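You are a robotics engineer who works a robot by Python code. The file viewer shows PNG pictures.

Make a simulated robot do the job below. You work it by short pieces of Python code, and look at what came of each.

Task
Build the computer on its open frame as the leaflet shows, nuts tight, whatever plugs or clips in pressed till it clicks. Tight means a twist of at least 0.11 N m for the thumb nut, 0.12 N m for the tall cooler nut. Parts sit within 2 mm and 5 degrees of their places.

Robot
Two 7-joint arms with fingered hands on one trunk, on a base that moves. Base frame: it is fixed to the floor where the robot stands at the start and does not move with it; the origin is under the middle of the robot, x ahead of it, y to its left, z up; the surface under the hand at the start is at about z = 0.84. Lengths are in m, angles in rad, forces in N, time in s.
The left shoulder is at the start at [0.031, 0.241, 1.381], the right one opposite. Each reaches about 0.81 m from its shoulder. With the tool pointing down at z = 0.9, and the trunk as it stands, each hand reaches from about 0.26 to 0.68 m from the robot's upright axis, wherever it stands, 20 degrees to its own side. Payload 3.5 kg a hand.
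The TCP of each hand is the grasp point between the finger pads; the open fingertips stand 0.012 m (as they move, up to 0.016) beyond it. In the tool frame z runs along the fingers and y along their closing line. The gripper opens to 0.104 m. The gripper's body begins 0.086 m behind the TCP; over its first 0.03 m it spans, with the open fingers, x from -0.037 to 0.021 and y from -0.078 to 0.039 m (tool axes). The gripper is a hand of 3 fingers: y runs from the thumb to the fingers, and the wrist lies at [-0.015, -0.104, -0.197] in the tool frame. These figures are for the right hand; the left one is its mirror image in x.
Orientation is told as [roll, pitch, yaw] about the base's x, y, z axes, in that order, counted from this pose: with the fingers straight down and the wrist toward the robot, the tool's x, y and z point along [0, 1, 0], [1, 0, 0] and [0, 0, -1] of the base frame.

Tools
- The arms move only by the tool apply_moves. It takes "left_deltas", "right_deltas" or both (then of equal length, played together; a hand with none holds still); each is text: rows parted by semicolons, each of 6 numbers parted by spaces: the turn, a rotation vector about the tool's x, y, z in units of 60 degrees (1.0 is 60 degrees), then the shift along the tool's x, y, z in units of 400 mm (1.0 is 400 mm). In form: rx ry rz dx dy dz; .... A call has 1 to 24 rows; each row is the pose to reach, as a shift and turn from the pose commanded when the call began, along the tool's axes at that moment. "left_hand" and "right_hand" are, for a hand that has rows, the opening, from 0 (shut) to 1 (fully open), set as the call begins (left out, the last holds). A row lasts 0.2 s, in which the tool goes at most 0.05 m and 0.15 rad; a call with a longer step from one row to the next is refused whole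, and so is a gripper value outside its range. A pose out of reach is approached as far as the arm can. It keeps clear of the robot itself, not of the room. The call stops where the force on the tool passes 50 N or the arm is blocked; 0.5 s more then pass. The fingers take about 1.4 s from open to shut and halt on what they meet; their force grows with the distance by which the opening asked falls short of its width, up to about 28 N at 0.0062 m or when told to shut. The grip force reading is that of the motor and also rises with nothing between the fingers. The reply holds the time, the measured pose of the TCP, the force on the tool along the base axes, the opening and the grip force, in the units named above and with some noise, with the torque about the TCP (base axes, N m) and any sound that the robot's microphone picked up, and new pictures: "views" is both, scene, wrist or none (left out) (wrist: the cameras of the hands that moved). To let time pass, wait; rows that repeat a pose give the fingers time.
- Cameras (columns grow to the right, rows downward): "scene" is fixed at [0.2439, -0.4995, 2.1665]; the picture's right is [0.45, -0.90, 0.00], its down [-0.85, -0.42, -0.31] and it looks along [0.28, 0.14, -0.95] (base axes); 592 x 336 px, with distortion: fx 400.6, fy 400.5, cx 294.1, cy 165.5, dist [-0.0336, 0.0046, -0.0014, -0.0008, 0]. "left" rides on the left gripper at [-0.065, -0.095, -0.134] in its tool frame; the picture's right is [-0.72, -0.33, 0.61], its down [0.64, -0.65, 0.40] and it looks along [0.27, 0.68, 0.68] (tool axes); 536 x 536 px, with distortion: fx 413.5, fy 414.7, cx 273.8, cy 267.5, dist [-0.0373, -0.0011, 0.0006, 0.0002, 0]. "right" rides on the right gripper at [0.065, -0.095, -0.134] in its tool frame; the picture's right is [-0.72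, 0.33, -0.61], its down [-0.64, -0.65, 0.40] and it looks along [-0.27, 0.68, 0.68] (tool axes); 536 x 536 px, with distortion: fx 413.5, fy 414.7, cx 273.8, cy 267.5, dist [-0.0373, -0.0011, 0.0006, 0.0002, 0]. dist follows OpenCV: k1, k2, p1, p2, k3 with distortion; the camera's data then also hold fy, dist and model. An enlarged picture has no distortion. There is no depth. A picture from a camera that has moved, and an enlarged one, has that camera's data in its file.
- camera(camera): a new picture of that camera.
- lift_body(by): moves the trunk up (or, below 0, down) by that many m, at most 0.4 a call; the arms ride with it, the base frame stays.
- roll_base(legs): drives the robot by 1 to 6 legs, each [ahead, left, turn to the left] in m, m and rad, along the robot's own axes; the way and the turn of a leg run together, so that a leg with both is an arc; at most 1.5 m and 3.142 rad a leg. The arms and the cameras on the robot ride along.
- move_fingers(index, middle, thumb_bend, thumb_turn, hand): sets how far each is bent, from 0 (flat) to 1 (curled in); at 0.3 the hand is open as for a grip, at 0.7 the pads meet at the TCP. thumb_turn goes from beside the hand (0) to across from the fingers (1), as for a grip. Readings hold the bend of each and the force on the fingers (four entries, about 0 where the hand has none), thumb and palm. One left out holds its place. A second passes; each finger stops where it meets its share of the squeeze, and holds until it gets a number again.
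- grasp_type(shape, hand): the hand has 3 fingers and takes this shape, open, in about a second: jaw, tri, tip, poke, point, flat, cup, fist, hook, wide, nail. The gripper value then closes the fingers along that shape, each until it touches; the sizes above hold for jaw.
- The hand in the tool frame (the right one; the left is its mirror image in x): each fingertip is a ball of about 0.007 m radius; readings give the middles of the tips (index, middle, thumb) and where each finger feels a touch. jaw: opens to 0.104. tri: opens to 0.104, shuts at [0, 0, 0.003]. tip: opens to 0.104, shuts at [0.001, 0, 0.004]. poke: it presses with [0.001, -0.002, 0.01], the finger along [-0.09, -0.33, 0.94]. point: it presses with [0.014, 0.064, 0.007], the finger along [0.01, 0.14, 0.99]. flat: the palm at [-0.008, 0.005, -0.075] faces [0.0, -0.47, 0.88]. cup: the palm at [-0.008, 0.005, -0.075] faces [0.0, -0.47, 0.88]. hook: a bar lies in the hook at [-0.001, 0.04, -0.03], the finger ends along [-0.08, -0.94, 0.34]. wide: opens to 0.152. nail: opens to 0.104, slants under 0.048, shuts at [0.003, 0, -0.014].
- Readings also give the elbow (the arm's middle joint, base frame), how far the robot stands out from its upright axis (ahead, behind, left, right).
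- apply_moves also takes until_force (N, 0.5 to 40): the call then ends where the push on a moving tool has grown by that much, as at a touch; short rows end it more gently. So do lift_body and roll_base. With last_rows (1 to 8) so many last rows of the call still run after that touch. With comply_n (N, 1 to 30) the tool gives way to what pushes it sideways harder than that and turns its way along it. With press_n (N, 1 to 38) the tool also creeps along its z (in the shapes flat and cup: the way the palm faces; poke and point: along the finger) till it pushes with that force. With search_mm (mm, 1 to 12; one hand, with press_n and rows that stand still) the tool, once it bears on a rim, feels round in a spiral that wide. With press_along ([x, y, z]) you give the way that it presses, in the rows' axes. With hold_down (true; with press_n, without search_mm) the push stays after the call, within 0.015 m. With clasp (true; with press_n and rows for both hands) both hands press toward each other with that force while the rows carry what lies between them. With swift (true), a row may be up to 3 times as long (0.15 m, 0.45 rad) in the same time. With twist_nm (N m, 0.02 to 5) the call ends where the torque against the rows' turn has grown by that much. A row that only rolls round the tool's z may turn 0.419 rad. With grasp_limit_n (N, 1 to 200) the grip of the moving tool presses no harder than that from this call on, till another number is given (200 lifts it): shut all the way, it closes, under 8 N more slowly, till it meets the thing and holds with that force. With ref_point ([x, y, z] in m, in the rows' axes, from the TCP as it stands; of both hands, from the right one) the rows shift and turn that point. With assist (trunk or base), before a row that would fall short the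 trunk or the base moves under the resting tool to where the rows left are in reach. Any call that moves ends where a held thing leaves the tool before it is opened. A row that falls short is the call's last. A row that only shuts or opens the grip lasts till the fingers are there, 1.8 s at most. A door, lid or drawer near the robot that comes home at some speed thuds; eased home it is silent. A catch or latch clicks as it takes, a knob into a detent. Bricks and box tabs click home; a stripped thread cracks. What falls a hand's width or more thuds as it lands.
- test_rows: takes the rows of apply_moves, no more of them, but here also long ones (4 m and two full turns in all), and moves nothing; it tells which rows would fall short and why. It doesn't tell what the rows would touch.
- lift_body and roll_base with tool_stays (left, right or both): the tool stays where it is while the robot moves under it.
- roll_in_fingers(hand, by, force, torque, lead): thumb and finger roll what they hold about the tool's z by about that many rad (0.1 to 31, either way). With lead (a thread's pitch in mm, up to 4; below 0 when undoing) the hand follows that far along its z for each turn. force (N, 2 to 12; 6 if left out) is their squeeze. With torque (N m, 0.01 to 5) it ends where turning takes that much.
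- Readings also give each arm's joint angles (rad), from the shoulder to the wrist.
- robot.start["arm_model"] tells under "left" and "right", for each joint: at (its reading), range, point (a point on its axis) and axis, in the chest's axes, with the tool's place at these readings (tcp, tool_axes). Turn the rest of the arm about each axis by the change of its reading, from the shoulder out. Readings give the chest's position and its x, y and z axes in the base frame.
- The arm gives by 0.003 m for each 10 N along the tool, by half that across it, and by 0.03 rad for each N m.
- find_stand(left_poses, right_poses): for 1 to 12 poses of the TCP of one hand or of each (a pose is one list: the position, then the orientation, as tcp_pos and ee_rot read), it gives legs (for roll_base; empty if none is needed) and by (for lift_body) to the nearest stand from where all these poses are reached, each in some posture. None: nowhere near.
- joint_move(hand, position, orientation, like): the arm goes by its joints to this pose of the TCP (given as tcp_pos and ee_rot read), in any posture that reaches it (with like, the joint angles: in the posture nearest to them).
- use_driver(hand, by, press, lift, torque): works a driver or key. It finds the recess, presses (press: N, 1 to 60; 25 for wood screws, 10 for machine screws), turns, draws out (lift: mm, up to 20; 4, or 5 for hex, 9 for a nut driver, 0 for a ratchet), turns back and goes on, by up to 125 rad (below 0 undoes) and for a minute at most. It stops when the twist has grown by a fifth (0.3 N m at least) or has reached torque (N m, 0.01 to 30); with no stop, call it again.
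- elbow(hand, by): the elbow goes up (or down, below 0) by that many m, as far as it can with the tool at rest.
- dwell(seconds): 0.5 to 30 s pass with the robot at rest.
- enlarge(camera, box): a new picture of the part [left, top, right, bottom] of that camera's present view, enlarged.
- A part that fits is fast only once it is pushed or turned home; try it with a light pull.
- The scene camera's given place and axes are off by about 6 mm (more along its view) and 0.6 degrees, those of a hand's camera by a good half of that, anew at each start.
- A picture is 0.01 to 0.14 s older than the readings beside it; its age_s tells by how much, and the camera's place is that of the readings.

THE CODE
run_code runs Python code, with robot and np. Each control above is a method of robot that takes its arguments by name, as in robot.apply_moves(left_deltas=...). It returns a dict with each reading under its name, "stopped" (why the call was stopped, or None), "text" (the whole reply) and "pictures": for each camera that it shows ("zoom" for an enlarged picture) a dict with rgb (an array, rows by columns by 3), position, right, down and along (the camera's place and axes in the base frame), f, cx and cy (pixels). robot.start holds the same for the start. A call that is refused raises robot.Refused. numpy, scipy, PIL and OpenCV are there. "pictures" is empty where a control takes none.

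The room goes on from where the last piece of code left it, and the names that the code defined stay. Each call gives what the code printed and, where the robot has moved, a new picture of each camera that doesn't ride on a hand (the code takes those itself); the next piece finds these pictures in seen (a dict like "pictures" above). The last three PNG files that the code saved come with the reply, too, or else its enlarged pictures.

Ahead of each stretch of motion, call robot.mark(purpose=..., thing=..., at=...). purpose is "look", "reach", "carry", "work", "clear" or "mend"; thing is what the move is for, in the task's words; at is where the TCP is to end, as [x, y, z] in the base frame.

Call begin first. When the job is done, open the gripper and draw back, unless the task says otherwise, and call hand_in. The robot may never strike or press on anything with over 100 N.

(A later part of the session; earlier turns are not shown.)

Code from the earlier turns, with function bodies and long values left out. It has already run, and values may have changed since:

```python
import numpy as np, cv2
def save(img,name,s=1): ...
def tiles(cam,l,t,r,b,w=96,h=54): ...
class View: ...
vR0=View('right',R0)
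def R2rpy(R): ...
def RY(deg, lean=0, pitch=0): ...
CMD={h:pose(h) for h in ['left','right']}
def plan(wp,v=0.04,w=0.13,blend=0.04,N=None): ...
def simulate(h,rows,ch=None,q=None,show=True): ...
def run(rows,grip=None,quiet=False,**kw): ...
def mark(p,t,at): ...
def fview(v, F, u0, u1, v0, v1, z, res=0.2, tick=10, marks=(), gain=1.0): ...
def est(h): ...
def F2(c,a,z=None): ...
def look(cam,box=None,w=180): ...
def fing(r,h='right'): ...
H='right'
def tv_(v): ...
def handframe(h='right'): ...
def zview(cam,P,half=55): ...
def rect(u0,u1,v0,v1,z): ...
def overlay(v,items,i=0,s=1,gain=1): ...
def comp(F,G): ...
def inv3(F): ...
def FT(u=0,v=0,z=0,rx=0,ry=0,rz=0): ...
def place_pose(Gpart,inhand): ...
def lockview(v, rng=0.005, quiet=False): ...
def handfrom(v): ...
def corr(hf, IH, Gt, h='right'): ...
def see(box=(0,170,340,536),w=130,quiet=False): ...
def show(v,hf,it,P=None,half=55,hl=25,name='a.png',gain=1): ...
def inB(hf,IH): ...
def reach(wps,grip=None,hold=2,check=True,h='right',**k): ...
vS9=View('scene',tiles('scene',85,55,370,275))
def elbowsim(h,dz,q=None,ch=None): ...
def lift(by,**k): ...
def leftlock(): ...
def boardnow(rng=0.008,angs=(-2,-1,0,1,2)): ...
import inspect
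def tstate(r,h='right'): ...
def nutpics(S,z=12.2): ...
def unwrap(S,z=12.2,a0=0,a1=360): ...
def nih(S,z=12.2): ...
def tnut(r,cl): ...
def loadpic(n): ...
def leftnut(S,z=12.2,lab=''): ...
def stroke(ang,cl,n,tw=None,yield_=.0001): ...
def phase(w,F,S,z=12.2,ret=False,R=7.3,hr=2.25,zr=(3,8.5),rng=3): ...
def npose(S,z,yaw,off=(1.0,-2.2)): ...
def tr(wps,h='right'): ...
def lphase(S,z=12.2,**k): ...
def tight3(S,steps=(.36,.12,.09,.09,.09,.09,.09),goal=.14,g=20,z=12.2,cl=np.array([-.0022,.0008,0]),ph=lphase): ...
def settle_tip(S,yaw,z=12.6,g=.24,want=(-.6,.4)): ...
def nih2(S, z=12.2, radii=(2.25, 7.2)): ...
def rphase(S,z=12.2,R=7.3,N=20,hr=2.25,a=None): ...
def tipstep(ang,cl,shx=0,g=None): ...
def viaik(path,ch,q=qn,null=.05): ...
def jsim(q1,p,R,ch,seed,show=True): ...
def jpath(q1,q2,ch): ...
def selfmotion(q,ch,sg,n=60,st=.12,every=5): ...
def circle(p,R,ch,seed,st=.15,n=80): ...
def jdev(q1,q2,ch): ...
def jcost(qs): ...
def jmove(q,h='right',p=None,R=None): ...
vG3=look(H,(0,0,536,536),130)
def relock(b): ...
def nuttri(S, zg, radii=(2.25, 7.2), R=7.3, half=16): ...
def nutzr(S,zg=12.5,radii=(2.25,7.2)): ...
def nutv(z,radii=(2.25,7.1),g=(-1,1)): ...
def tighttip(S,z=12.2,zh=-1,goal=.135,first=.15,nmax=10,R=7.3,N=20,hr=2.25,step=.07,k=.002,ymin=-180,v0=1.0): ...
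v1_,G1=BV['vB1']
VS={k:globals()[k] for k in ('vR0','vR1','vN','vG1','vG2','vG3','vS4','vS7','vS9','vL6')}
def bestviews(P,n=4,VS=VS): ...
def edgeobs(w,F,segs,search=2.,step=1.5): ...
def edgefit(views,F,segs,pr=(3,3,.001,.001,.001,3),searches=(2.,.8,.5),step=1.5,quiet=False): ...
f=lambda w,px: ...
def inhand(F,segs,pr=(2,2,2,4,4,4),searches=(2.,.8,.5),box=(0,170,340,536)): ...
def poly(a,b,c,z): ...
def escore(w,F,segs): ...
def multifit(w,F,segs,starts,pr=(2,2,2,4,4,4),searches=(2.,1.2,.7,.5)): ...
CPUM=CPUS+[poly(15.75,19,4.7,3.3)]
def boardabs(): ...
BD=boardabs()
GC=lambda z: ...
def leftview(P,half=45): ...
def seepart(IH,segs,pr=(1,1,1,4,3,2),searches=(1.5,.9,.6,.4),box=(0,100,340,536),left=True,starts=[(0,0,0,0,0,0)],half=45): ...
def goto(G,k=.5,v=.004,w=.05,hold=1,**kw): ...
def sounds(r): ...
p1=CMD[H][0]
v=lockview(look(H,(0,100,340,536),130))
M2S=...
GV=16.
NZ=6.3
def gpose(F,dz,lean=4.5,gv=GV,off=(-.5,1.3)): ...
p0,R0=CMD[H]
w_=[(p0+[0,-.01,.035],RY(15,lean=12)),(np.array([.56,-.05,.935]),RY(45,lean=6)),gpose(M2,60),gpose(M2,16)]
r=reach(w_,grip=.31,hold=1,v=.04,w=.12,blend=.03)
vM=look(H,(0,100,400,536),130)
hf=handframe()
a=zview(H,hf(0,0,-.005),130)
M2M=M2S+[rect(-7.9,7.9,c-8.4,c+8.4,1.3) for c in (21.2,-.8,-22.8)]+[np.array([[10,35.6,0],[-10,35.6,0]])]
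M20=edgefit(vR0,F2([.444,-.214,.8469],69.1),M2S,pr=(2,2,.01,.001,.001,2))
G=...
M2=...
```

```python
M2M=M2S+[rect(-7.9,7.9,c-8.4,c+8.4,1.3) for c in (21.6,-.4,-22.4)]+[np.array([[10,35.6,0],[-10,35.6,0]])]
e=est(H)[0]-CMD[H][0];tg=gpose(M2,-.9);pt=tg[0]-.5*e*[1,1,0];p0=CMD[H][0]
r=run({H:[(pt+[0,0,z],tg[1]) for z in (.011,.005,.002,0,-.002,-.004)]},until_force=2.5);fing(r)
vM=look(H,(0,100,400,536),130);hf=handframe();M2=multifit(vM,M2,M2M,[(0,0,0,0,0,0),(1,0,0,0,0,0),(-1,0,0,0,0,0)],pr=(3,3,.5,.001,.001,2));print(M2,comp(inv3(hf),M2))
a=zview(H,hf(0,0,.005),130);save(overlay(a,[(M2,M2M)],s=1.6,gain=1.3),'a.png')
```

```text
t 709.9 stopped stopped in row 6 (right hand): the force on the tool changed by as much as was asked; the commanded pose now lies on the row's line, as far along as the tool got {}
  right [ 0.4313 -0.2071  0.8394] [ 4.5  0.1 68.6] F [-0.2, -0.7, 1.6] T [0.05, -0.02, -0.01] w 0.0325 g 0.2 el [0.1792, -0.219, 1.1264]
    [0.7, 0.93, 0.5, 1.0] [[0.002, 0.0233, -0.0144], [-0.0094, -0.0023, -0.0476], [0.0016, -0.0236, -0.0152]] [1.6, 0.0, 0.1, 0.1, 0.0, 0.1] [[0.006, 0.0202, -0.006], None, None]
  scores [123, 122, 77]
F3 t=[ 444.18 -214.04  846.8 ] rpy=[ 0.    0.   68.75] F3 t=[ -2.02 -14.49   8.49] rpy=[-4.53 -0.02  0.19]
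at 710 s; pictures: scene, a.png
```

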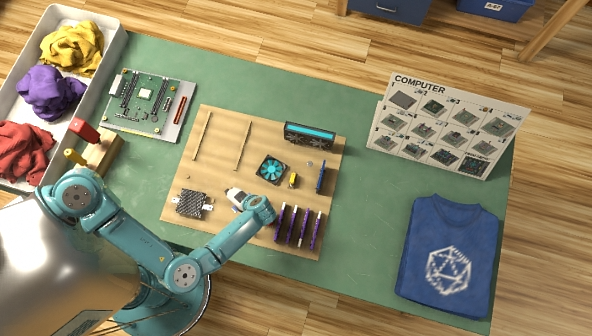

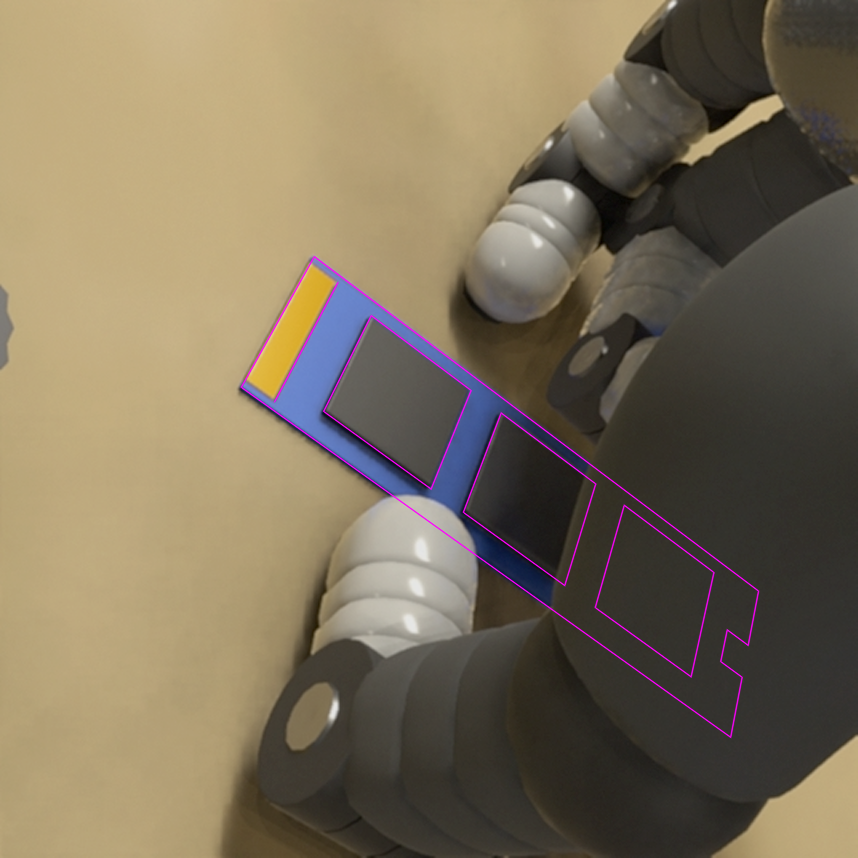

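```python
r=run({H:[CMD[H]]*2},grip={H:0},grasp_limit_n=5,press_n=4);fing(r)
IH=comp(inv3(hf),M2);w=tv_(look(H,(0,100,400,536),130));IH=multifit(w,IH,M2M,[(0,0,0,0,0,0),(1.5,0,0,0,0,0),(-1.5,0,0,0,0,0),(0,0,0,0,0,4),(0,0,0,0,0,-4)],pr=(2,2,1,3,3,4));print(IH)
a=tv_(zview(H,handframe()(0,0,.005),130));save(overlay(a,[(IH,M2M)],s=1.6,gain=1.3),'a.png')
```

```text
t 711.6 stopped None {}
  right [ 0.4313 -0.2074  0.8393] [ 4.5  0.1 68.6] F [0.4, -1.3, 3.9] T [-0.01, 0.01, -0.01] w 0.0167 g 4.7 el [0.1792, -0.219, 1.1264]
    [0.73, 0.97, 0.5, 1.0] [[0.0035, 0.015, -0.0131], [-0.0093, -0.0032, -0.0532], [0.0029, -0.0178, -0.0152]] [9.1, 0.1, 0.0, 0.0, 9.3, 0.0] [[-0.0002, 0.0108, -0.0082], None, [-0.0012, -0.0119, -0.0069]]
  scores [118, 117, 116, 116, 68]
F3 t=[ -1.89 -14.57   8.91] rpy=[-4.41  0.26 -0.02]
at 712 s; pictures: scene, a.png
```

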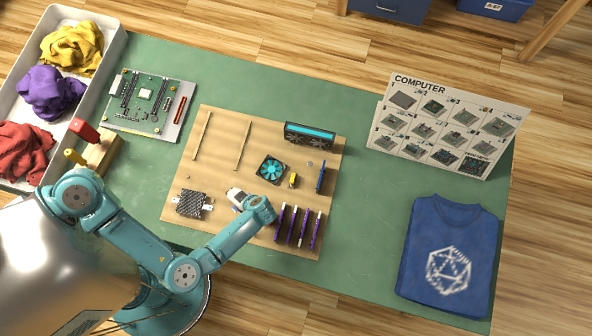

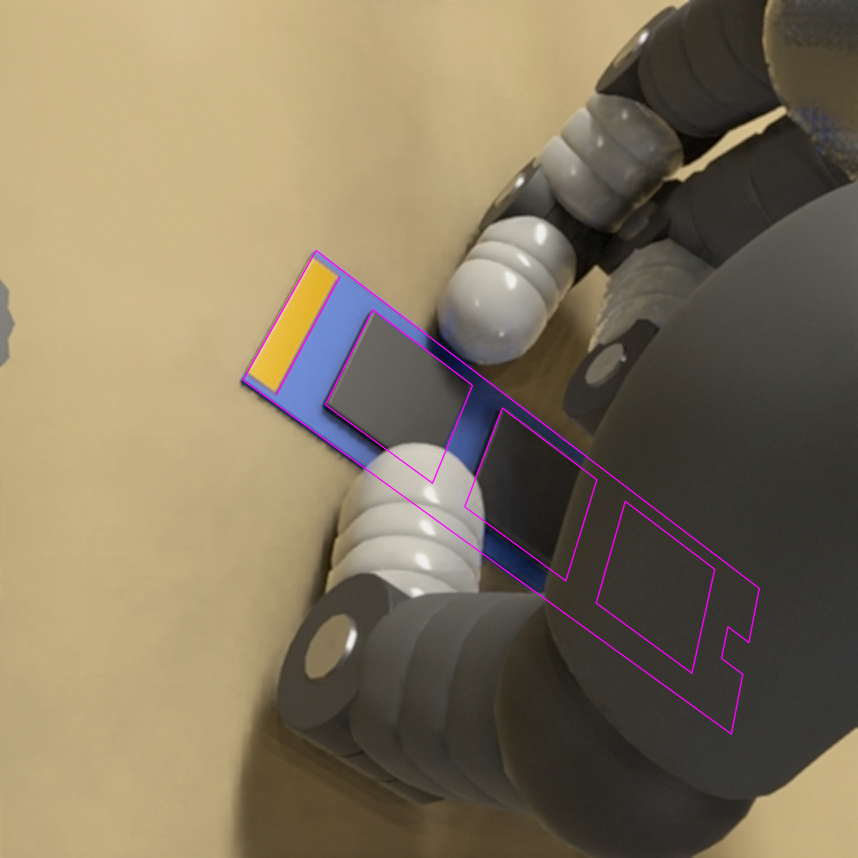

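```python
mark('carry','M.2 SSD',BD.mm(-55,GV,0));p0,R0=CMD[H]
r=run({H:[(p0+[0,0,z],R0) for z in (.003,.009,.016)]});fing(r)
w=tv_(look(H,(0,100,400,536),130));IH2=multifit(w,IH,M2M,[(0,0,0,0,0,0),(0,0,-2,8,0,0),(0,0,-4,15,0,0),(0,0,-16,0,0,0),(0,0,0,0,0,4),(0,0,0,0,0,-4)],pr=(2,2,2,5,5,4));print(IH2)
a=tv_(zview(H,handframe()(0,0,.005),130));save(overlay(a,[(IH2,M2M)],s=1.6,gain=1.3),'a.png')
```

```text
t 712.7 stopped None {}
  right [ 0.432  -0.2075  0.8538] [ 4.5  0.1 68.6] F [0.1, -0.5, -0.5] T [-0.02, 0.04, -0.03] w 0.0159 g 5.3 el [0.1719, -0.2211, 1.1366]
    [0.73, 1.0, 0.5, 1.0] [[0.0035, 0.015, -0.0131], [-0.0094, -0.0033, -0.0562], [0.0026, -0.0171, -0.0149]] [6.5, 0.0, 0.0, 0.0, 6.6, 0.0] [[-0.0012, 0.0102, -0.0081], None, [-0.0014, -0.0118, -0.0073]]
  scores [125, 122, 121, 121, 48, 26]
F3 t=[ -1.84 -14.53   9.  ] rpy=[-5.1   1.19 -0.18]
at 713 s; pictures: scene, a.png
```

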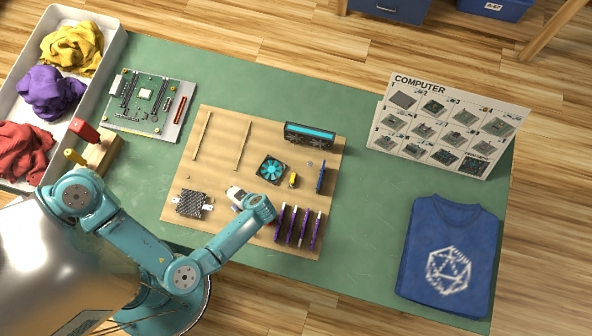

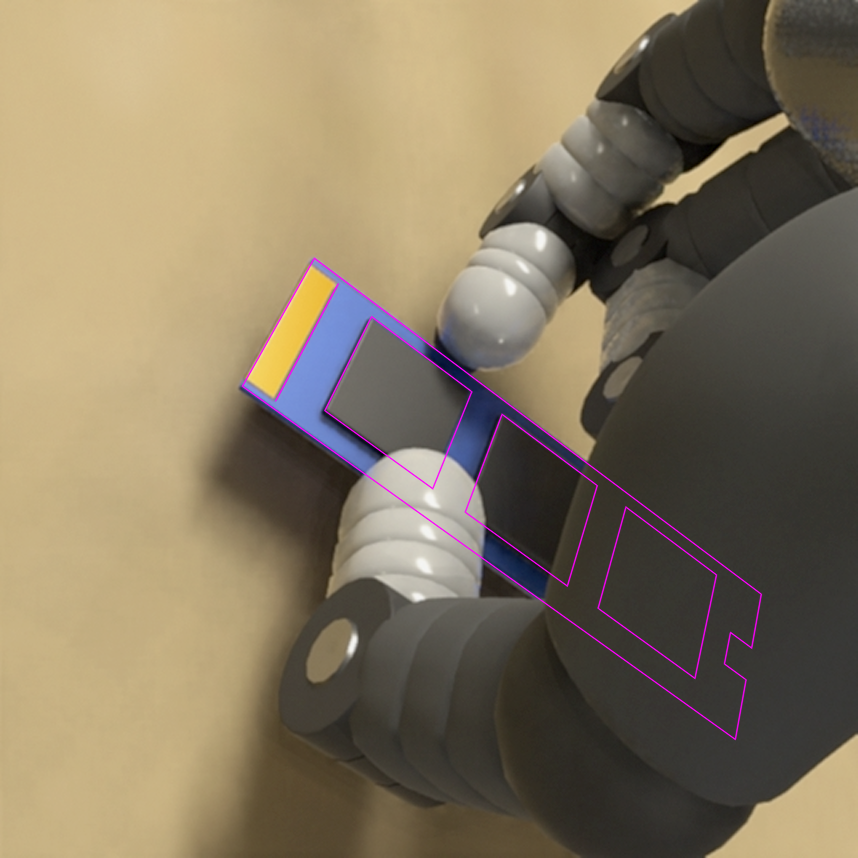

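```python
IH=IH2;TH=15.
GM=lambda z,th=TH,du=0:comp(BD,FT(-55+du,0,z,ry=th));p0,R0=CMD[H]
w_=[(p0+[.005,.005,.07],R0),(np.array([.56,-.02,.93]),RY(42,lean=5,pitch=-5)),place_pose(GM(55,12),IH),place_pose(GM(22),IH)];tr(w_);print(np.degrees(R2rpy(w_[-1][1])))
r=reach(w_,hold=1,v=.03,w=.1,blend=.025);fing(r)
CRAD=[rect(-66,-44,40.7,44,9),rect(-66,-44,-44.3,-40.7,9)]+[rect(u0,u0+2.3,v0,v0+6,9) for u0 in(-68.6,-43.7) for v0 in(-35,29)]
leftlock();v,hf,IH=seepart(IH,M2M,pr=(1,1,1,3,3,2),half=55)
a,b=show(v,hf,[(comp(hf,IH),M2M),(BD,CRAD)],P=hf.t+[0,0,.003],half=130,hl=50,gain=1.4)
```

```text
every row is in reach
[ 5.1132 13.8014 12.8088]
right rows 23 err 0.0000 margin 0.12 clear 0.015 red row 19 elbow [0.3249 0.0487 1.0159] q [ 0.18  0.19  0.34  1.78 -0.02 -1.57  0.62]
t 717.8 stopped None {}
  right [0.5535 0.2904 0.8736] [ 5.  13.8 12.6] F [0.9, 0.0, -0.6] T [-0.02, -0.04, -0.01] w 0.0159 g 5.2 el [0.3314, 0.0402, 1.019]
  err right [-0.3  0.1 -3.3 -0.6  0.2 -3.6]
    [0.73, 1.0, 0.5, 1.0] [[0.0035, 0.015, -0.0131], [-0.0094, -0.0033, -0.0562], [0.0026, -0.0171, -0.0149]] [6.5, 0.1, 0.0, 0.1, 6.4, 0.1] [[-0.0019, 0.0104, -0.0072], None, [-0.0007, -0.0116, -0.0075]]
 lock left n 10 / 11 med 0.017 board off [0.  0.  0.2] -0.05
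 lock right n 9 / 9 med 0.047 board off [-1.1  0.6 -0.6] 0.04
Traceback (most recent call last):
  File "code212", line 5, in seepart
    G=multifit([v]+([leftview(G.t,half)] if left else []),G,segs,starts,pr,searches);IH=comp(inv3(hf),G);print('  in hand',IH,'\n  on board',inB(hf,IH));return v,hf,IH
  File "code210", line 9, in multifit
    G=edgefit(w,comp(F,FT(*s)),segs,pr,searches,quiet=True);R_.append((sum(escore(x,G,segs) for x in (w if isinstance(w,list) else [w])),G))
  File "code204", line 26, in edgefit
    G=comp(F,FT(*d));O=[o for w in views for o in edgeobs(w,G,segs,sr,step)]
                                                  ~~~~~~~^^^^^^^^^^^^^^^^^^
  File "code204", line 18, in edgeobs
    pr=cv2.GaussianBlur(pr[:,None,:],(1,0),0,sigmaY=2.)[:,0];gr=np.linalg.norm(np.gradient(pr,axis=0),axis=1)*np.exp(-.5*(k/(search*sc))**2);i=gr[2:-2].argmax()+2
                                                                                                                                               ~~~~~~~~~~~~~~~^^
ValueError: attempt to get argmax of an empty sequence
at 718 s; pictures: scene, 3137_zoom.png, 3138_zoom.png, 3139_zoom.png
```

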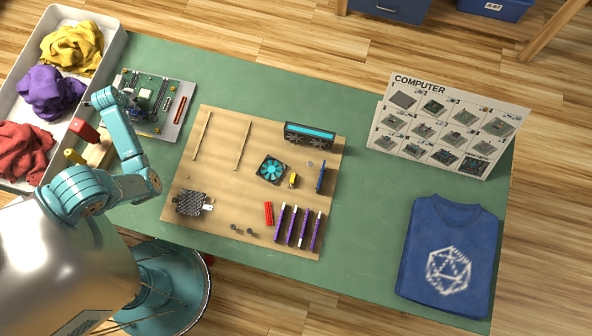

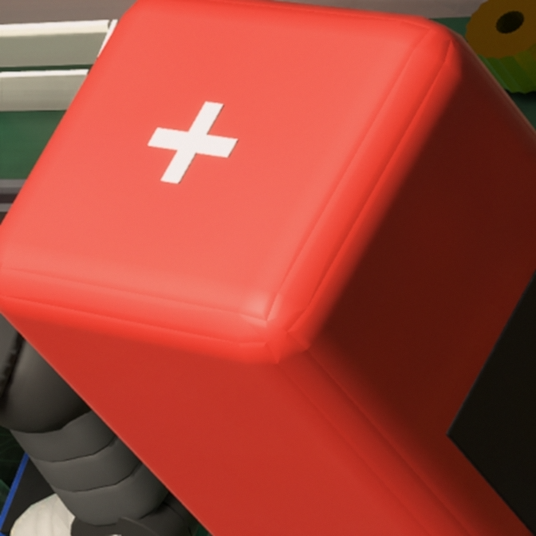

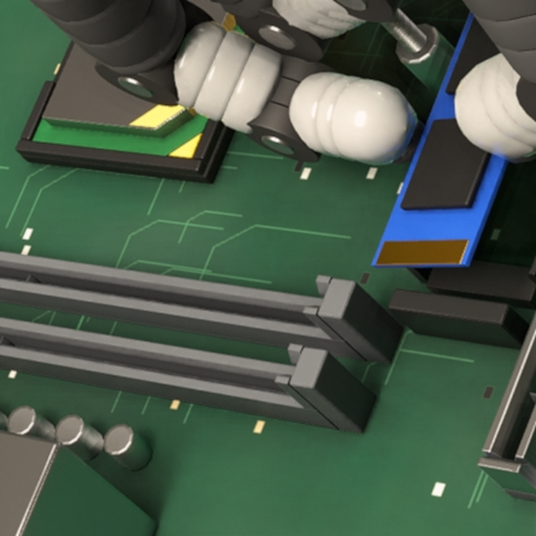

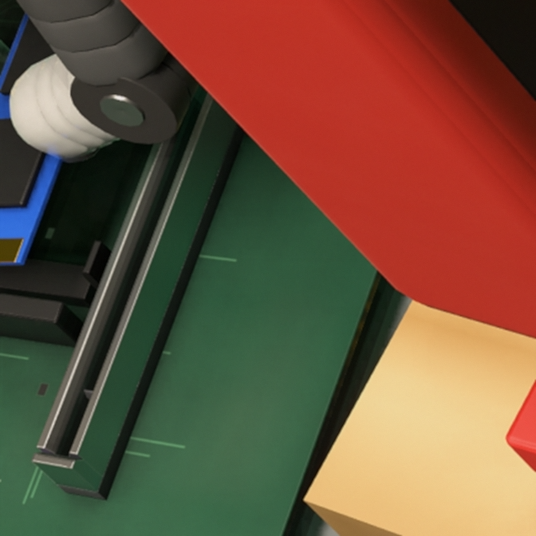

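```python
src=inspect.getsource(edgeobs).replace("if m>0 and (bp is None","if m>0 and sc>2.7 and (bp is None");exec(src)
v,hf,IH=seepart(IH,M2M,pr=(1,1,1,3,3,2),half=55,box=(0,100,400,536))
a,b=show(v,hf,[(comp(hf,IH),M2M),(BD,CRAD)],P=hf.t+[0,0,.003],half=130,hl=50,gain=1.4)
```

```text
lock right n 9 / 9 med 0.009 board off [-1.3  0.5 -0.4] -0.05
  scores [244]
  in hand F3 t=[ -1.1  -14.87   7.51] rpy=[-6.32 -2.16 -0.02] 
  on board F3 t=[-53.56  -0.26  17.96] rpy=[-1.19 11.68 -0.32]
at 718 s; pictures: a.png
```

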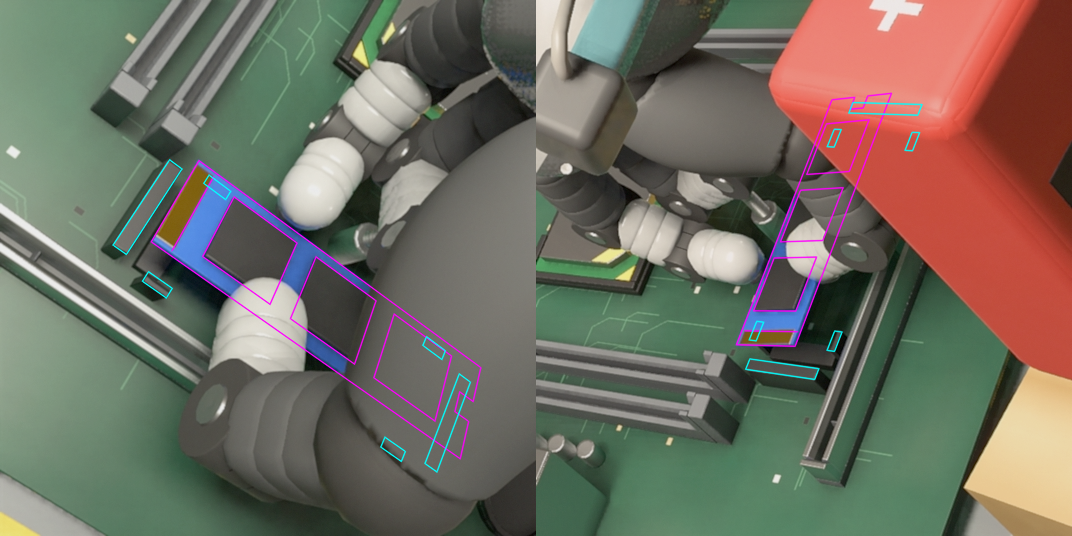

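```python
r=goto(GM(12.8,13.5),k=.35)
v,hf,IH=seepart(IH,M2M,pr=(.6,.6,.6,1.5,1.5,1),half=55,box=(0,100,400,536))
a,b=show(v,hf,[(comp(hf,IH),M2M),(BD,CRAD)],P=hf.t+[0,0,.003],half=130,hl=35,gain=1.4)
```

```text
lag [-0.3  0.1 -3.3]
  t 718.7 None yaw 12.9 T [-0.01, -0.02, 0.01] F [-0.2, 0.0, 1.0] w 0.0159 [6.5, 0.0, 0.0, 0.0, 6.4, 0.0] [[-1.0, 10.1, -7.2], None, [-0.6, -11.9, -7.0]] {}
 lock right n 9 / 9 med 0.006 board off [-1.7 -1.7 -0.9] -0.04
  scores [251]
  in hand F3 t=[ -0.86 -14.89   7.12] rpy=[-5.87 -2.34  0.12] 
  on board F3 t=[-54.06   0.43  12.2 ] rpy=[ 0.26 13.54 -0.02]
at 719 s; pictures: scene, a.png
```

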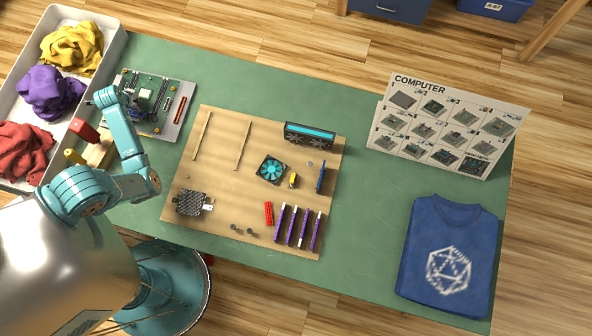

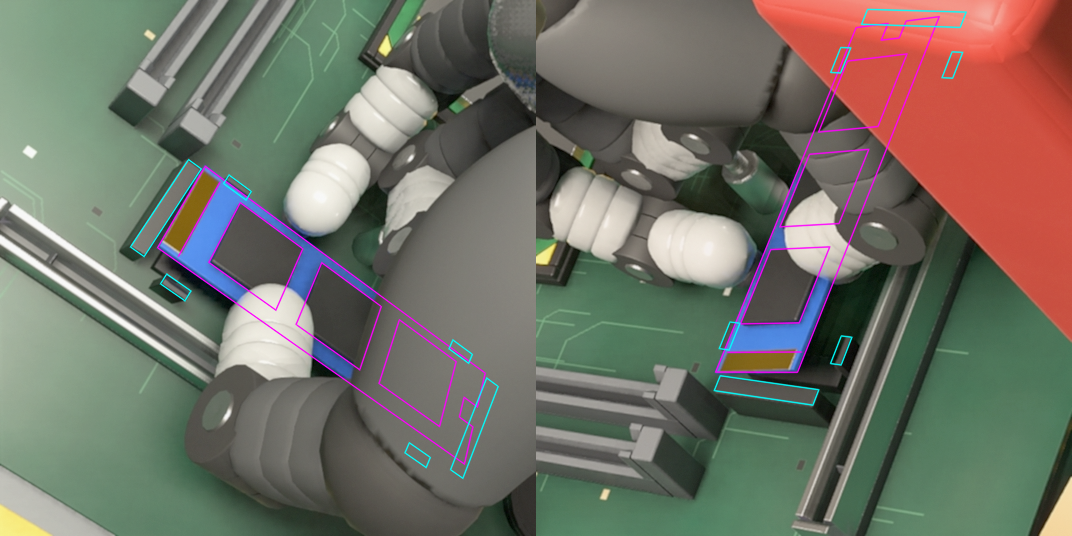

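```python
r=goto(GM(10.6,13.5,du=-.1),k=0,hold=0,v=.002,until_force=1.5)
v,hf,IH=seepart(IH,M2M,pr=(.5,.5,.5,1,1,1),half=55,box=(0,100,400,536));x=inB(hf,IH).t*1e3
if abs(x[0]+55)<.6 and abs(x[1])<.5 and not r['stopped']:
    r=goto(comp(BD,FT(x[0]*.5-27.5,x[1]*.5,6.0,ry=13.5)),k=0,hold=0,v=.0012,until_force=1.5)
    v,hf,IH=seepart(IH,M2M,pr=(.5,.5,.5,1,1,1),half=55,box=(0,100,400,536))
a,b=show(v,hf,[(comp(hf,IH),M2M),(BD,CRAD)],P=hf.t+[0,0,.003],half=130,hl=35,gain=1.4)
```

```text
lag [ 0.6 -0.6 -2.5]
  t 719.5 None yaw 12.8 T [-0.02, -0.01, -0.01] F [0.1, -0.9, -0.9] w 0.0155 [5.5, 0.1, 0.0, 0.0, 5.5, 0.0] [[-1.9, 11.0, -7.1], None, [-2.3, -12.5, -6.9]] {}
 lock right n 9 / 9 med 0.007 board off [-1.6 -1.7 -0.9] -0.04
  scores [257]
  in hand F3 t=[ -0.99 -15.11   6.94] rpy=[-5.79 -4.03  1.49] 
  on board F3 t=[-54.35   0.1   11.96] rpy=[ 0.66 11.68  1.17]
at 720 s; pictures: scene, a.png
```

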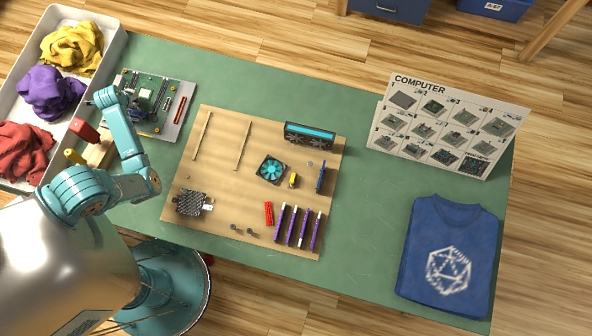

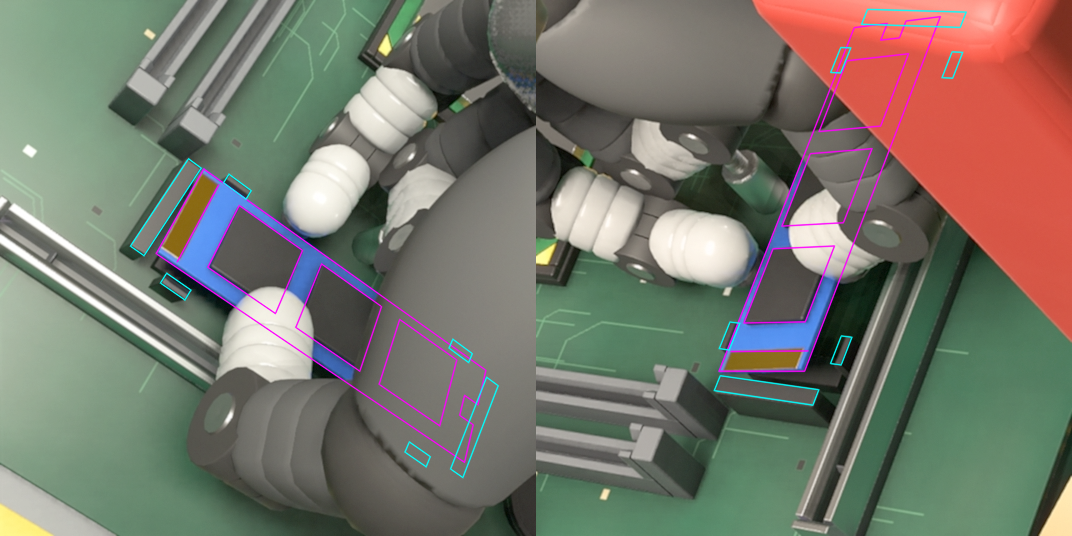

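```python
r=goto(comp(BD,FT(-54.55,0,9.6,ry=13.)),k=0,hold=0,v=.0015,until_force=1.5)
v,hf,IH=seepart(IH,M2M,pr=(.5,.5,.5,1,1,1),half=55,box=(0,100,400,536));x=inB(hf,IH).t*1e3
a,b=show(v,hf,[(comp(hf,IH),M2M),(BD,CRAD)],P=hf.t+[0,0,.003],half=130,hl=35,gain=1.4)
```

```text
lag [ 1.5 -0.  -0.9]
  t 720.6 stopped in row 3 (right hand): the force on the tool changed by as much as was asked; the commanded pose now lies on the row's line, as far along as the tool got yaw 12.5 T [0.0, -0.02, 0.03] F [-0.5, -0.2, 2.3] w 0.0152 [4.9, 1.4, 0.0, 0.0, 5.1, 0.1] [[-1.5, 8.6, -7.9], [-15.7, 18.3, -25.5], [-1.4, -12.6, -6.7]] {}
 lock right n 9 / 9 med 0.009 board off [-2.6 -0.5 -0.8] -0.07
  scores [251]
  in hand F3 t=[ -2.35 -14.75   7.  ] rpy=[-4.87 -5.31 -0.88] 
  on board F3 t=[-55.39   0.68  10.93] rpy=[ 0.46 11.15 -1.69]
at 721 s; pictures: scene, a.png
```

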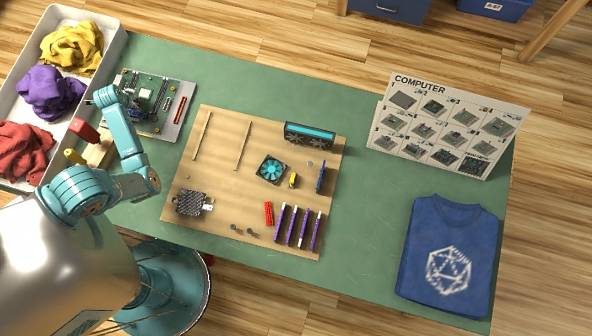

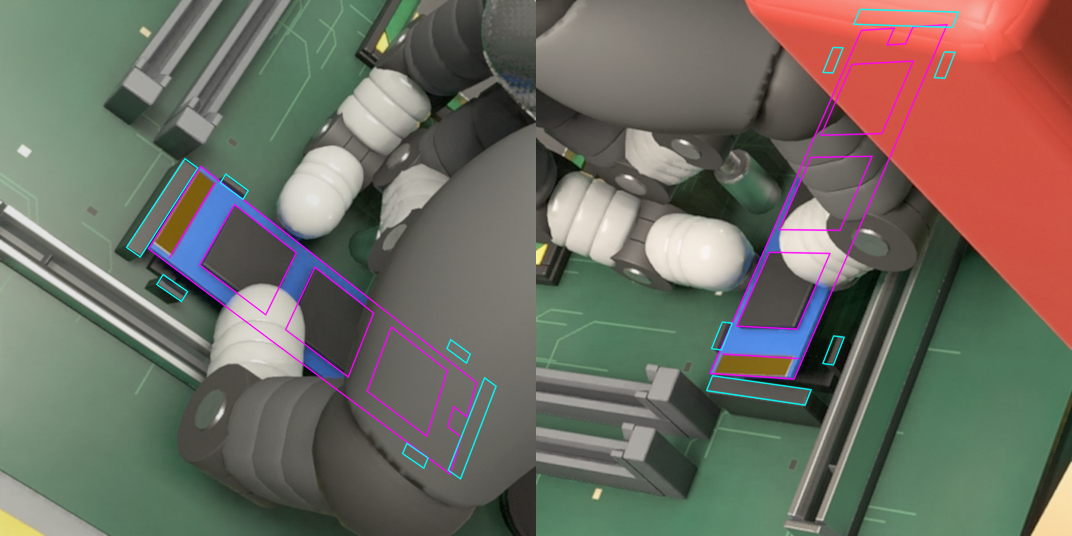

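```python
G=comp(BD,FT(-55,0,10.9,ry=3.5));tg=corr(hf,IH,G);simulate(H,plan({H:[tg]},.004,.05)[H])
r=goto(G,k=0,hold=1,w=.05)
v,hf,IH=seepart(IH,M2M,pr=(.7,.7,.7,1.5,1.5,2),half=55,box=(0,100,400,536));x=inB(hf,IH).t*1e3
a,b=show(v,hf,[(comp(hf,IH),M2M),(BD,CRAD)],P=hf.t+[0,0,.003],half=130,hl=35,gain=1.4)
```

```text
right rows 4 err 0.0001 margin 0.46 clear 0.020 red row 3 elbow [0.321  0.0271 1.0135] q [ 0.1   0.21  0.27  1.8  -0.04 -1.46  0.68]
  lag [-0.2 -0.4  0.2]
  t 721.8 None yaw 13.8 T [0.01, -0.02, 0.0] F [-0.7, 0.0, 0.5] w 0.015 [5.7, 0.0, 0.0, 0.0, 5.6, 0.0] [[-1.5, 9.9, -7.7], None, [-1.4, -12.1, -7.0]] {}
 lock right n 9 / 9 med 0.007 board off [-2.1  0.7 -0.7] -0.04
  scores [245]
  in hand F3 t=[ -2.06 -14.88   6.38] rpy=[-3.94 -4.92 -0.79] 
  on board F3 t=[-54.81   0.82  11.19] rpy=[ 0.86  4.38 -0.15]
at 722 s; pictures: scene, a.png
```

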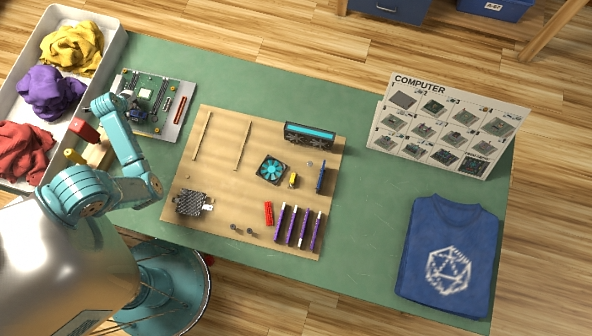

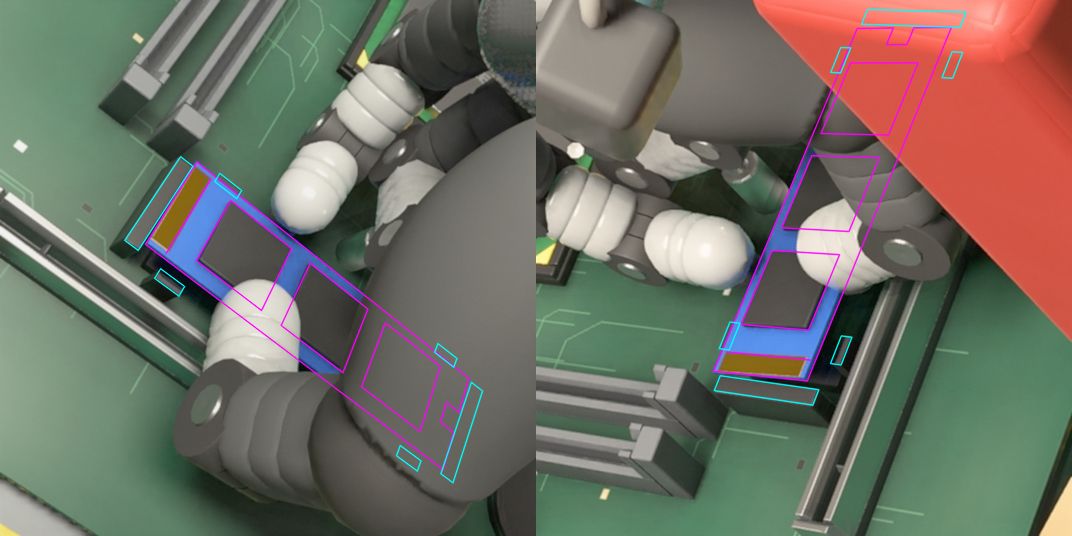

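```python
t1=corr(hf,IH,comp(BD,FT(-55,0,10.8,ry=4.4)));t2=corr(hf,IH,comp(BD,FT(-55,0,6.8,ry=4.4)))
r=run({H:[t1]+[(t1[0]+(t2[0]-t1[0])*k,t2[1]) for k in (.25,.5,.75,1)]},until_force=1.5,quiet=True);tstate(r)
v,hf,IH=seepart(IH,M2M,pr=(.7,.7,.7,1.5,1.5,2),half=55,box=(0,100,400,536));x=inB(hf,IH).t*1e3
a,b=show(v,hf,[(comp(hf,IH),M2M),(BD,CRAD)],P=hf.t+[0,0,.003],half=130,hl=35,gain=1.4)
```

```text
t 723.6 stopped in row 5 (right hand): the force on the tool changed by as much as was asked; the commanded pose now lies on the row's line, as far along as the tool got yaw 13.6 T [-0.01, 0.0, -0.01] F [1.1, -0.4, 0.4] w 0.0147 [6.3, 0.7, 0.0, 0.0, 0.0, 0.1] [[-1.0, 10.3, -6.9], [-15.7, 19.8, -26.7], None] {}
 lock right n 9 / 9 med 0.013 board off [-1.5 -0.2 -1.1] -0.03
  scores [243]
  in hand F3 t=[ -1.68 -15.     6.32] rpy=[-3.74 -4.37 -0.27] 
  on board F3 t=[-55.56   0.35   7.75] rpy=[0.22 4.62 0.35]
at 724 s; pictures: scene, a.png
```

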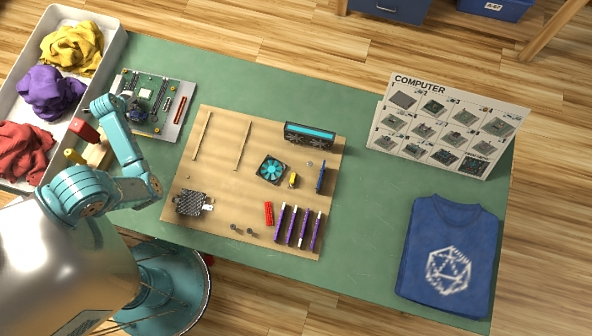

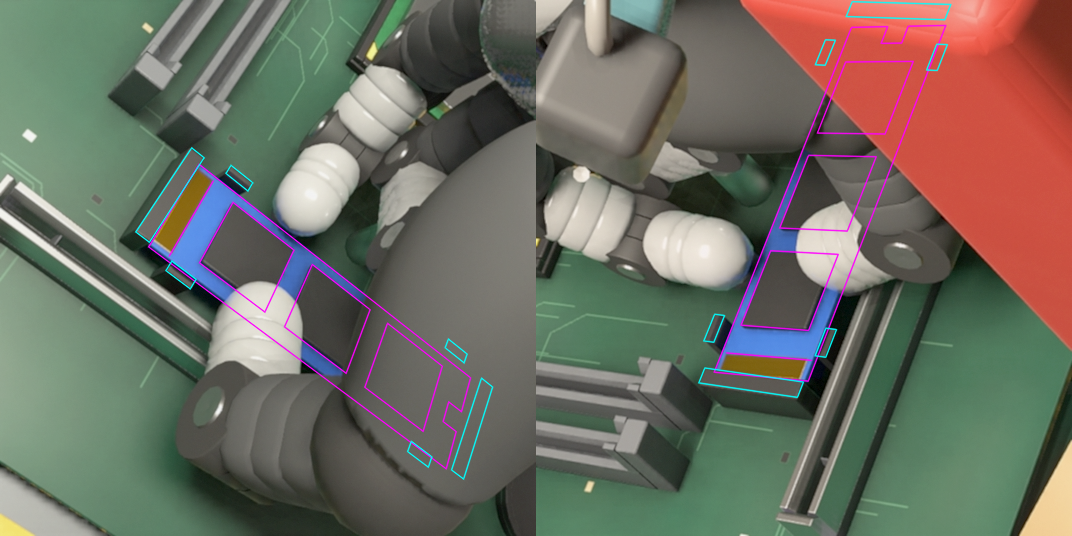

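```python
mark('clear','M.2 SSD',CMD[H][0]+[0,0,.03]);p0,R0=CMD[H];fw=BD.R[:,0]
r=run({H:[(p0+fw*.0008+[0,0,.0004],R0)]},grip={H:.2},quiet=True);tstate(r);print(sounds(r))
r=run({H:[(p0+fw*.001+[0,0,z],R0) for z in (.004,.012,.022)]},quiet=True);tstate(r)
v=lockview(look(H,(0,100,400,536),130));G=multifit([v,leftview(GM(4).t,55)],GM(4,0),M2M,[(0,0,0,0,0,0),(0,0,2,0,0,0),(0,0,3,0,10,0),(0,0,3,3,0,0)],pr=(1,1,2,3,5,2));print(comp(inv3(BD),G))
hf=handfrom(v);a,b=show(v,hf,[(G,M2M)],P=G(0,.01,0),half=130,hl=40,gain=1.3)
```

```text
t 724.7 None yaw 13.8 T [-0.07, 0.0, 0.03] F [-0.7, 1.3, 0.9] w 0.0211 [0.0, 1.7, 0.0, 0.0, 0.0, 0.1] [None, [-17.5, 19.0, -24.6], None] {}
[]
  t 725.8 None yaw 13.5 T [0.02, -0.03, -0.03] F [-0.2, 0.4, 0.1] w 0.0211 [0.0, 0.1, 0.1, 0.0, 0.0, 0.0] [] {}
 lock right n 10 / 10 med 0.008 board off [-1.3  1.  -1.1] -0.07
  scores [253, 237, 143, 122]
F3 t=[-55.36   0.01   3.6 ] rpy=[-0.39 -3.76 -0.33]
at 726 s; pictures: scene, a.png
```

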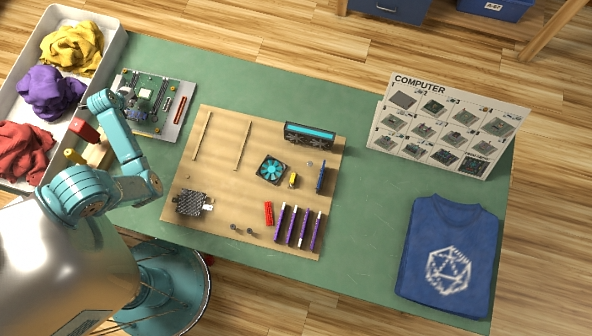

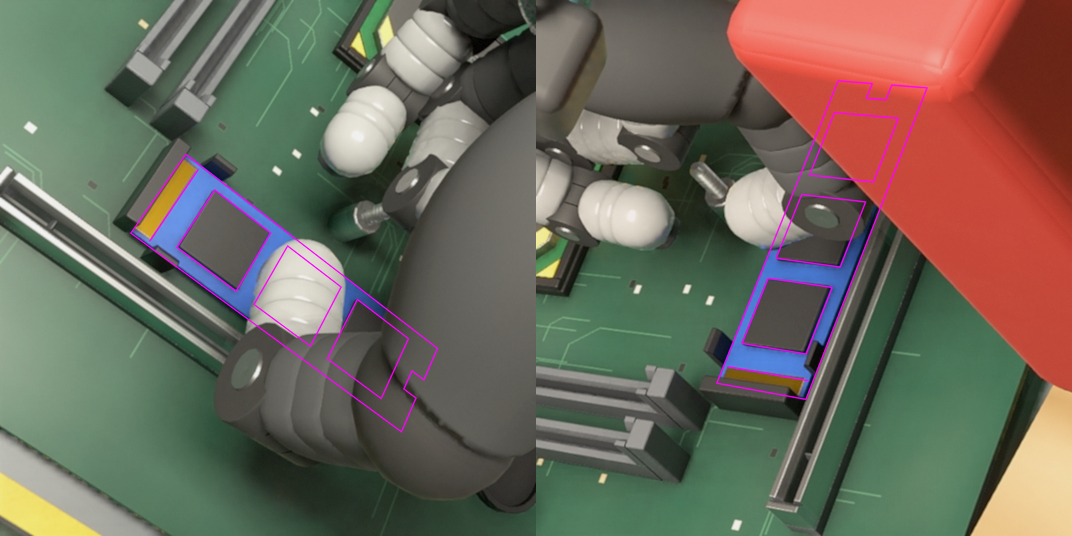

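```python
R0=RY(BD.a,lean=6,pitch=-10);print(np.degrees(R2rpy(R0)))
def npress(P,R,tool=(.002,0,-.0065)): return (np.asarray(P)-R@np.array(tool),R)
tg=npress(BD.mm(-54.5,20,5),R0);mark('work','M.2 SSD',tg[0]);e=est(H)[0]-CMD[H][0]
r=run({H:[(tg[0]-.4*e+[0,0,z],R0) for z in (.02,.016,.011,.006)]},grip={H:.03},quiet=True);tstate(r)
r=run({H:[(tg[0]-.4*e+[0,0,z],R0) for z in (.002,-.001,-.004,-.007,-.010)]},until_force=14);fing(r);print(sounds(r))
v,hf=see(box=(0,100,400,536));a,b=show(v,hf,[(GM(3.8,0),M2M)],P=G(0,.01,0),half=130,hl=40,gain=1.3)
```

```text
[ 6.0919 -9.9447 11.6808]
Traceback (most recent call last):
  File "code229", line 4, in <module>
    r=run({H:[(tg[0]-.4*e+[0,0,z],R0) for z in (.02,.016,.011,.006)]},grip={H:.03},quiet=True);tstate(r)
  File "code16", line 57, in run
    r=upd(robot.apply_moves(**a,**kw))
          ~~~~~~~~~~~~~~~~~^^^^^^^^^^
Refused: row 1 steps farther than a row can; nothing moved
at 726 s; pictures: scene
```

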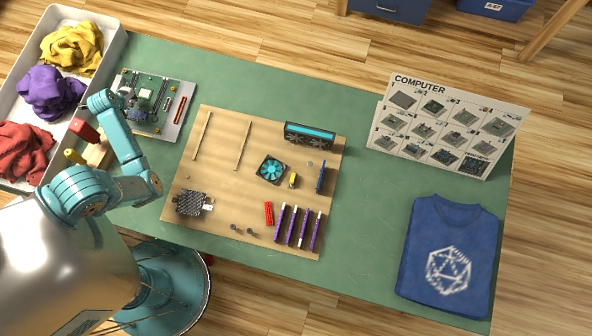

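```python
R0=RY(BD.a,lean=6,pitch=10);print(np.degrees(R2rpy(R0)),np.degrees(R2rpy(CMD[H][1])))
tg=npress(BD.mm(-54.5,20,5),R0);mark('work','M.2 SSD',tg[0]);e=est(H)[0]-CMD[H][0]
r=run({H:[(tg[0]-.4*e+[0,0,z],R0) for z in (.02,.016,.011,.006)]},grip={H:.03},quiet=True);tstate(r)
r=run({H:[(tg[0]-.4*e+[0,0,z],R0) for z in (.002,-.001,-.004,-.007,-.010)]},until_force=14);fing(r);print(sounds(r))
v,hf=see(box=(0,100,400,536));a,b=show(v,hf,[(GM(3.8,0),M2M)],P=G(0,.01,0),half=130,hl=40,gain=1.3)
```

```text
[ 6.0919  9.9447 13.7926] [ 3.8961  8.8808 13.6364]
  t 727.0 None yaw 14.0 T [0.0, 0.01, -0.03] F [0.3, 0.1, -0.7] w 0.0056 [0.0, 0.0, 0.0, 0.0, 0.0, 0.0] [] {}
t 728.5 stopped None {}
  right [0.5523 0.2925 0.8575] [ 6.4  9.9 14.1] F [3.2, 1.3, 7.0] T [-0.07, 0.06, 0.04] w 0.006 g 5.2 el [0.3268, 0.0255, 1.0172]
    [0.75, 0.93, 0.5, 1.0] [[0.0038, 0.0085, -0.0139], [-0.0088, -0.0029, -0.0466], [0.0031, -0.0092, -0.0168]] [0.0, 0.0, 0.0, 0.0, 0.1, 0.0] None
[]
 lock right n 9 / 9 med 0.015 board off [-2.2  0.6 -0.3] 0.03
at 728 s; pictures: scene, a.png
```

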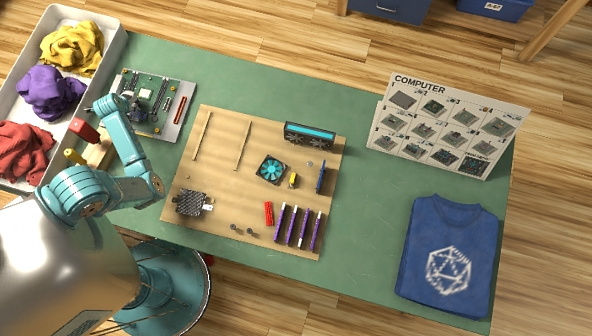

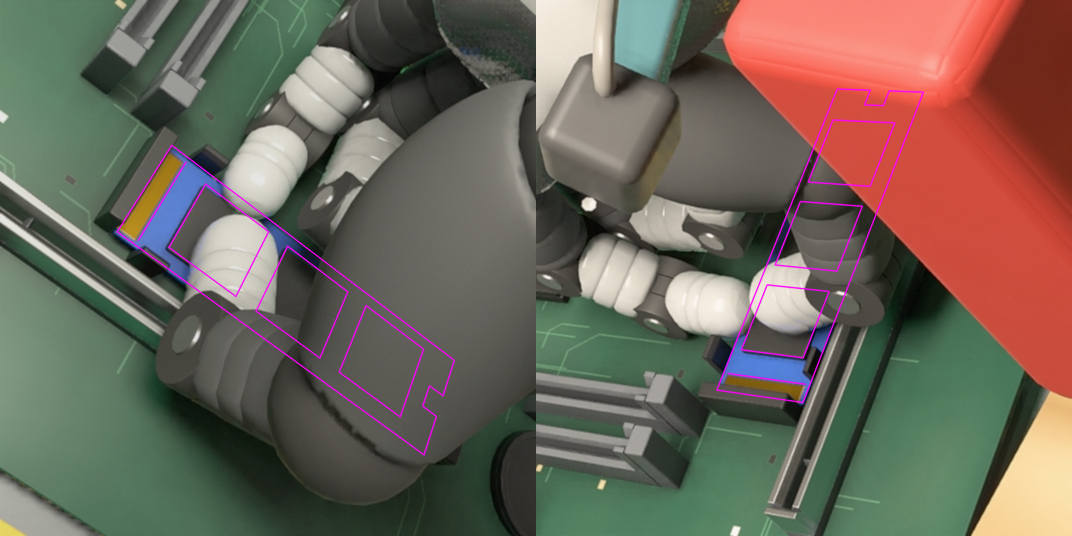

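```python
p0,R0=CMD[H]
r=run({H:[(p0-[0,0,z],R0) for z in (.0015,.003,.0045,.006)]},until_force=9,grasp_limit_n=200);fing(r);print(sounds(r))
v,hf=see(box=(0,100,400,536));G=multifit([v,leftview(GM(4).t,55)],GM(3.7,0),M2M,[(0,0,0,0,0,0)],pr=(1,1,1,2,2,2));print(comp(inv3(BD),G),comp(inv3(BD),hf))
a,b=show(v,hf,[(G,M2M)],P=G(0,.02,0),half=70,hl=25,gain=1.3)
```

```text
t 729.8 stopped stopped in row 4 (right hand): the force on the tool changed by as much as was asked; the commanded pose now lies on the row's line, as far along as the tool got {}
  right [0.5518 0.2922 0.8579] [ 6.4  9.9 14.4] F [-2.1, 2.3, 7.9] T [-0.02, 0.12, 0.17] w 0.0026 g 2.6 el [0.3268, 0.0255, 1.0172]
    [0.76, 0.98, 1.0, 1.0] [[0.0028, 0.0069, -0.0146], [-0.0088, -0.0035, -0.0534], [0.0032, -0.0084, -0.0166]] [0.1, 0.1, 0.0, 0.0, 0.7, 0.0] [None, None, [0.0, -0.0088, -0.0117]]
["stopped in row 4 (right hand): the force on the tool changed by as much as was asked; the commanded pose now lies on the row's line, as far along as the tool got"]
 lock right n 9 / 9 med 0.016 board off [-1.4  0.9 -0.4] 0.0
  scores [162]
F3 t=[-54.85   0.6    4.33] rpy=[-0.12 -1.78  0.05] F3 t=[-53.45  19.4   -4.15] rpy=[6.39 9.77 1.72]
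at 730 s; pictures: scene, a.png
```

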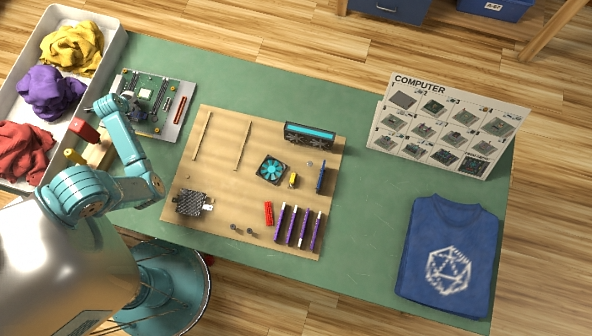

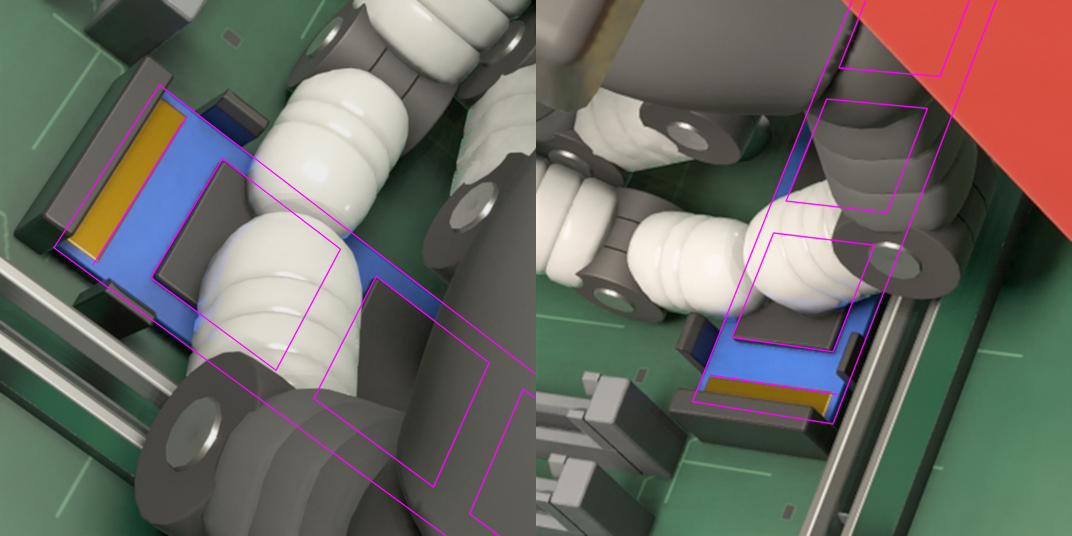

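```python
Fk=F2([.452,-.31,.855],123)
save(np.vstack([fview(VS[k],Fk,-55,22,-55,55,0,res=.2,tick=5,gain=1.3) for k in ('vR0','vG3')]),'a.png')
save(np.hstack([fview(v1_,G1,-75,-35,-90,-50,3,res=.1,tick=5,gain=1.8),fview(lockview(vR0) if 0 else vS9,BD,-75,-35,-90,-50,3,res=.1,tick=5,gain=1.8),fview(View('scene',tiles('scene',150,105,180,135,w=60,h=34)),BD,-75,-35,-90,-50,3,res=.1,tick=5,gain=1.8)]),'b.png')
```

```text
at 730 s; pictures: a.png, b.png
```

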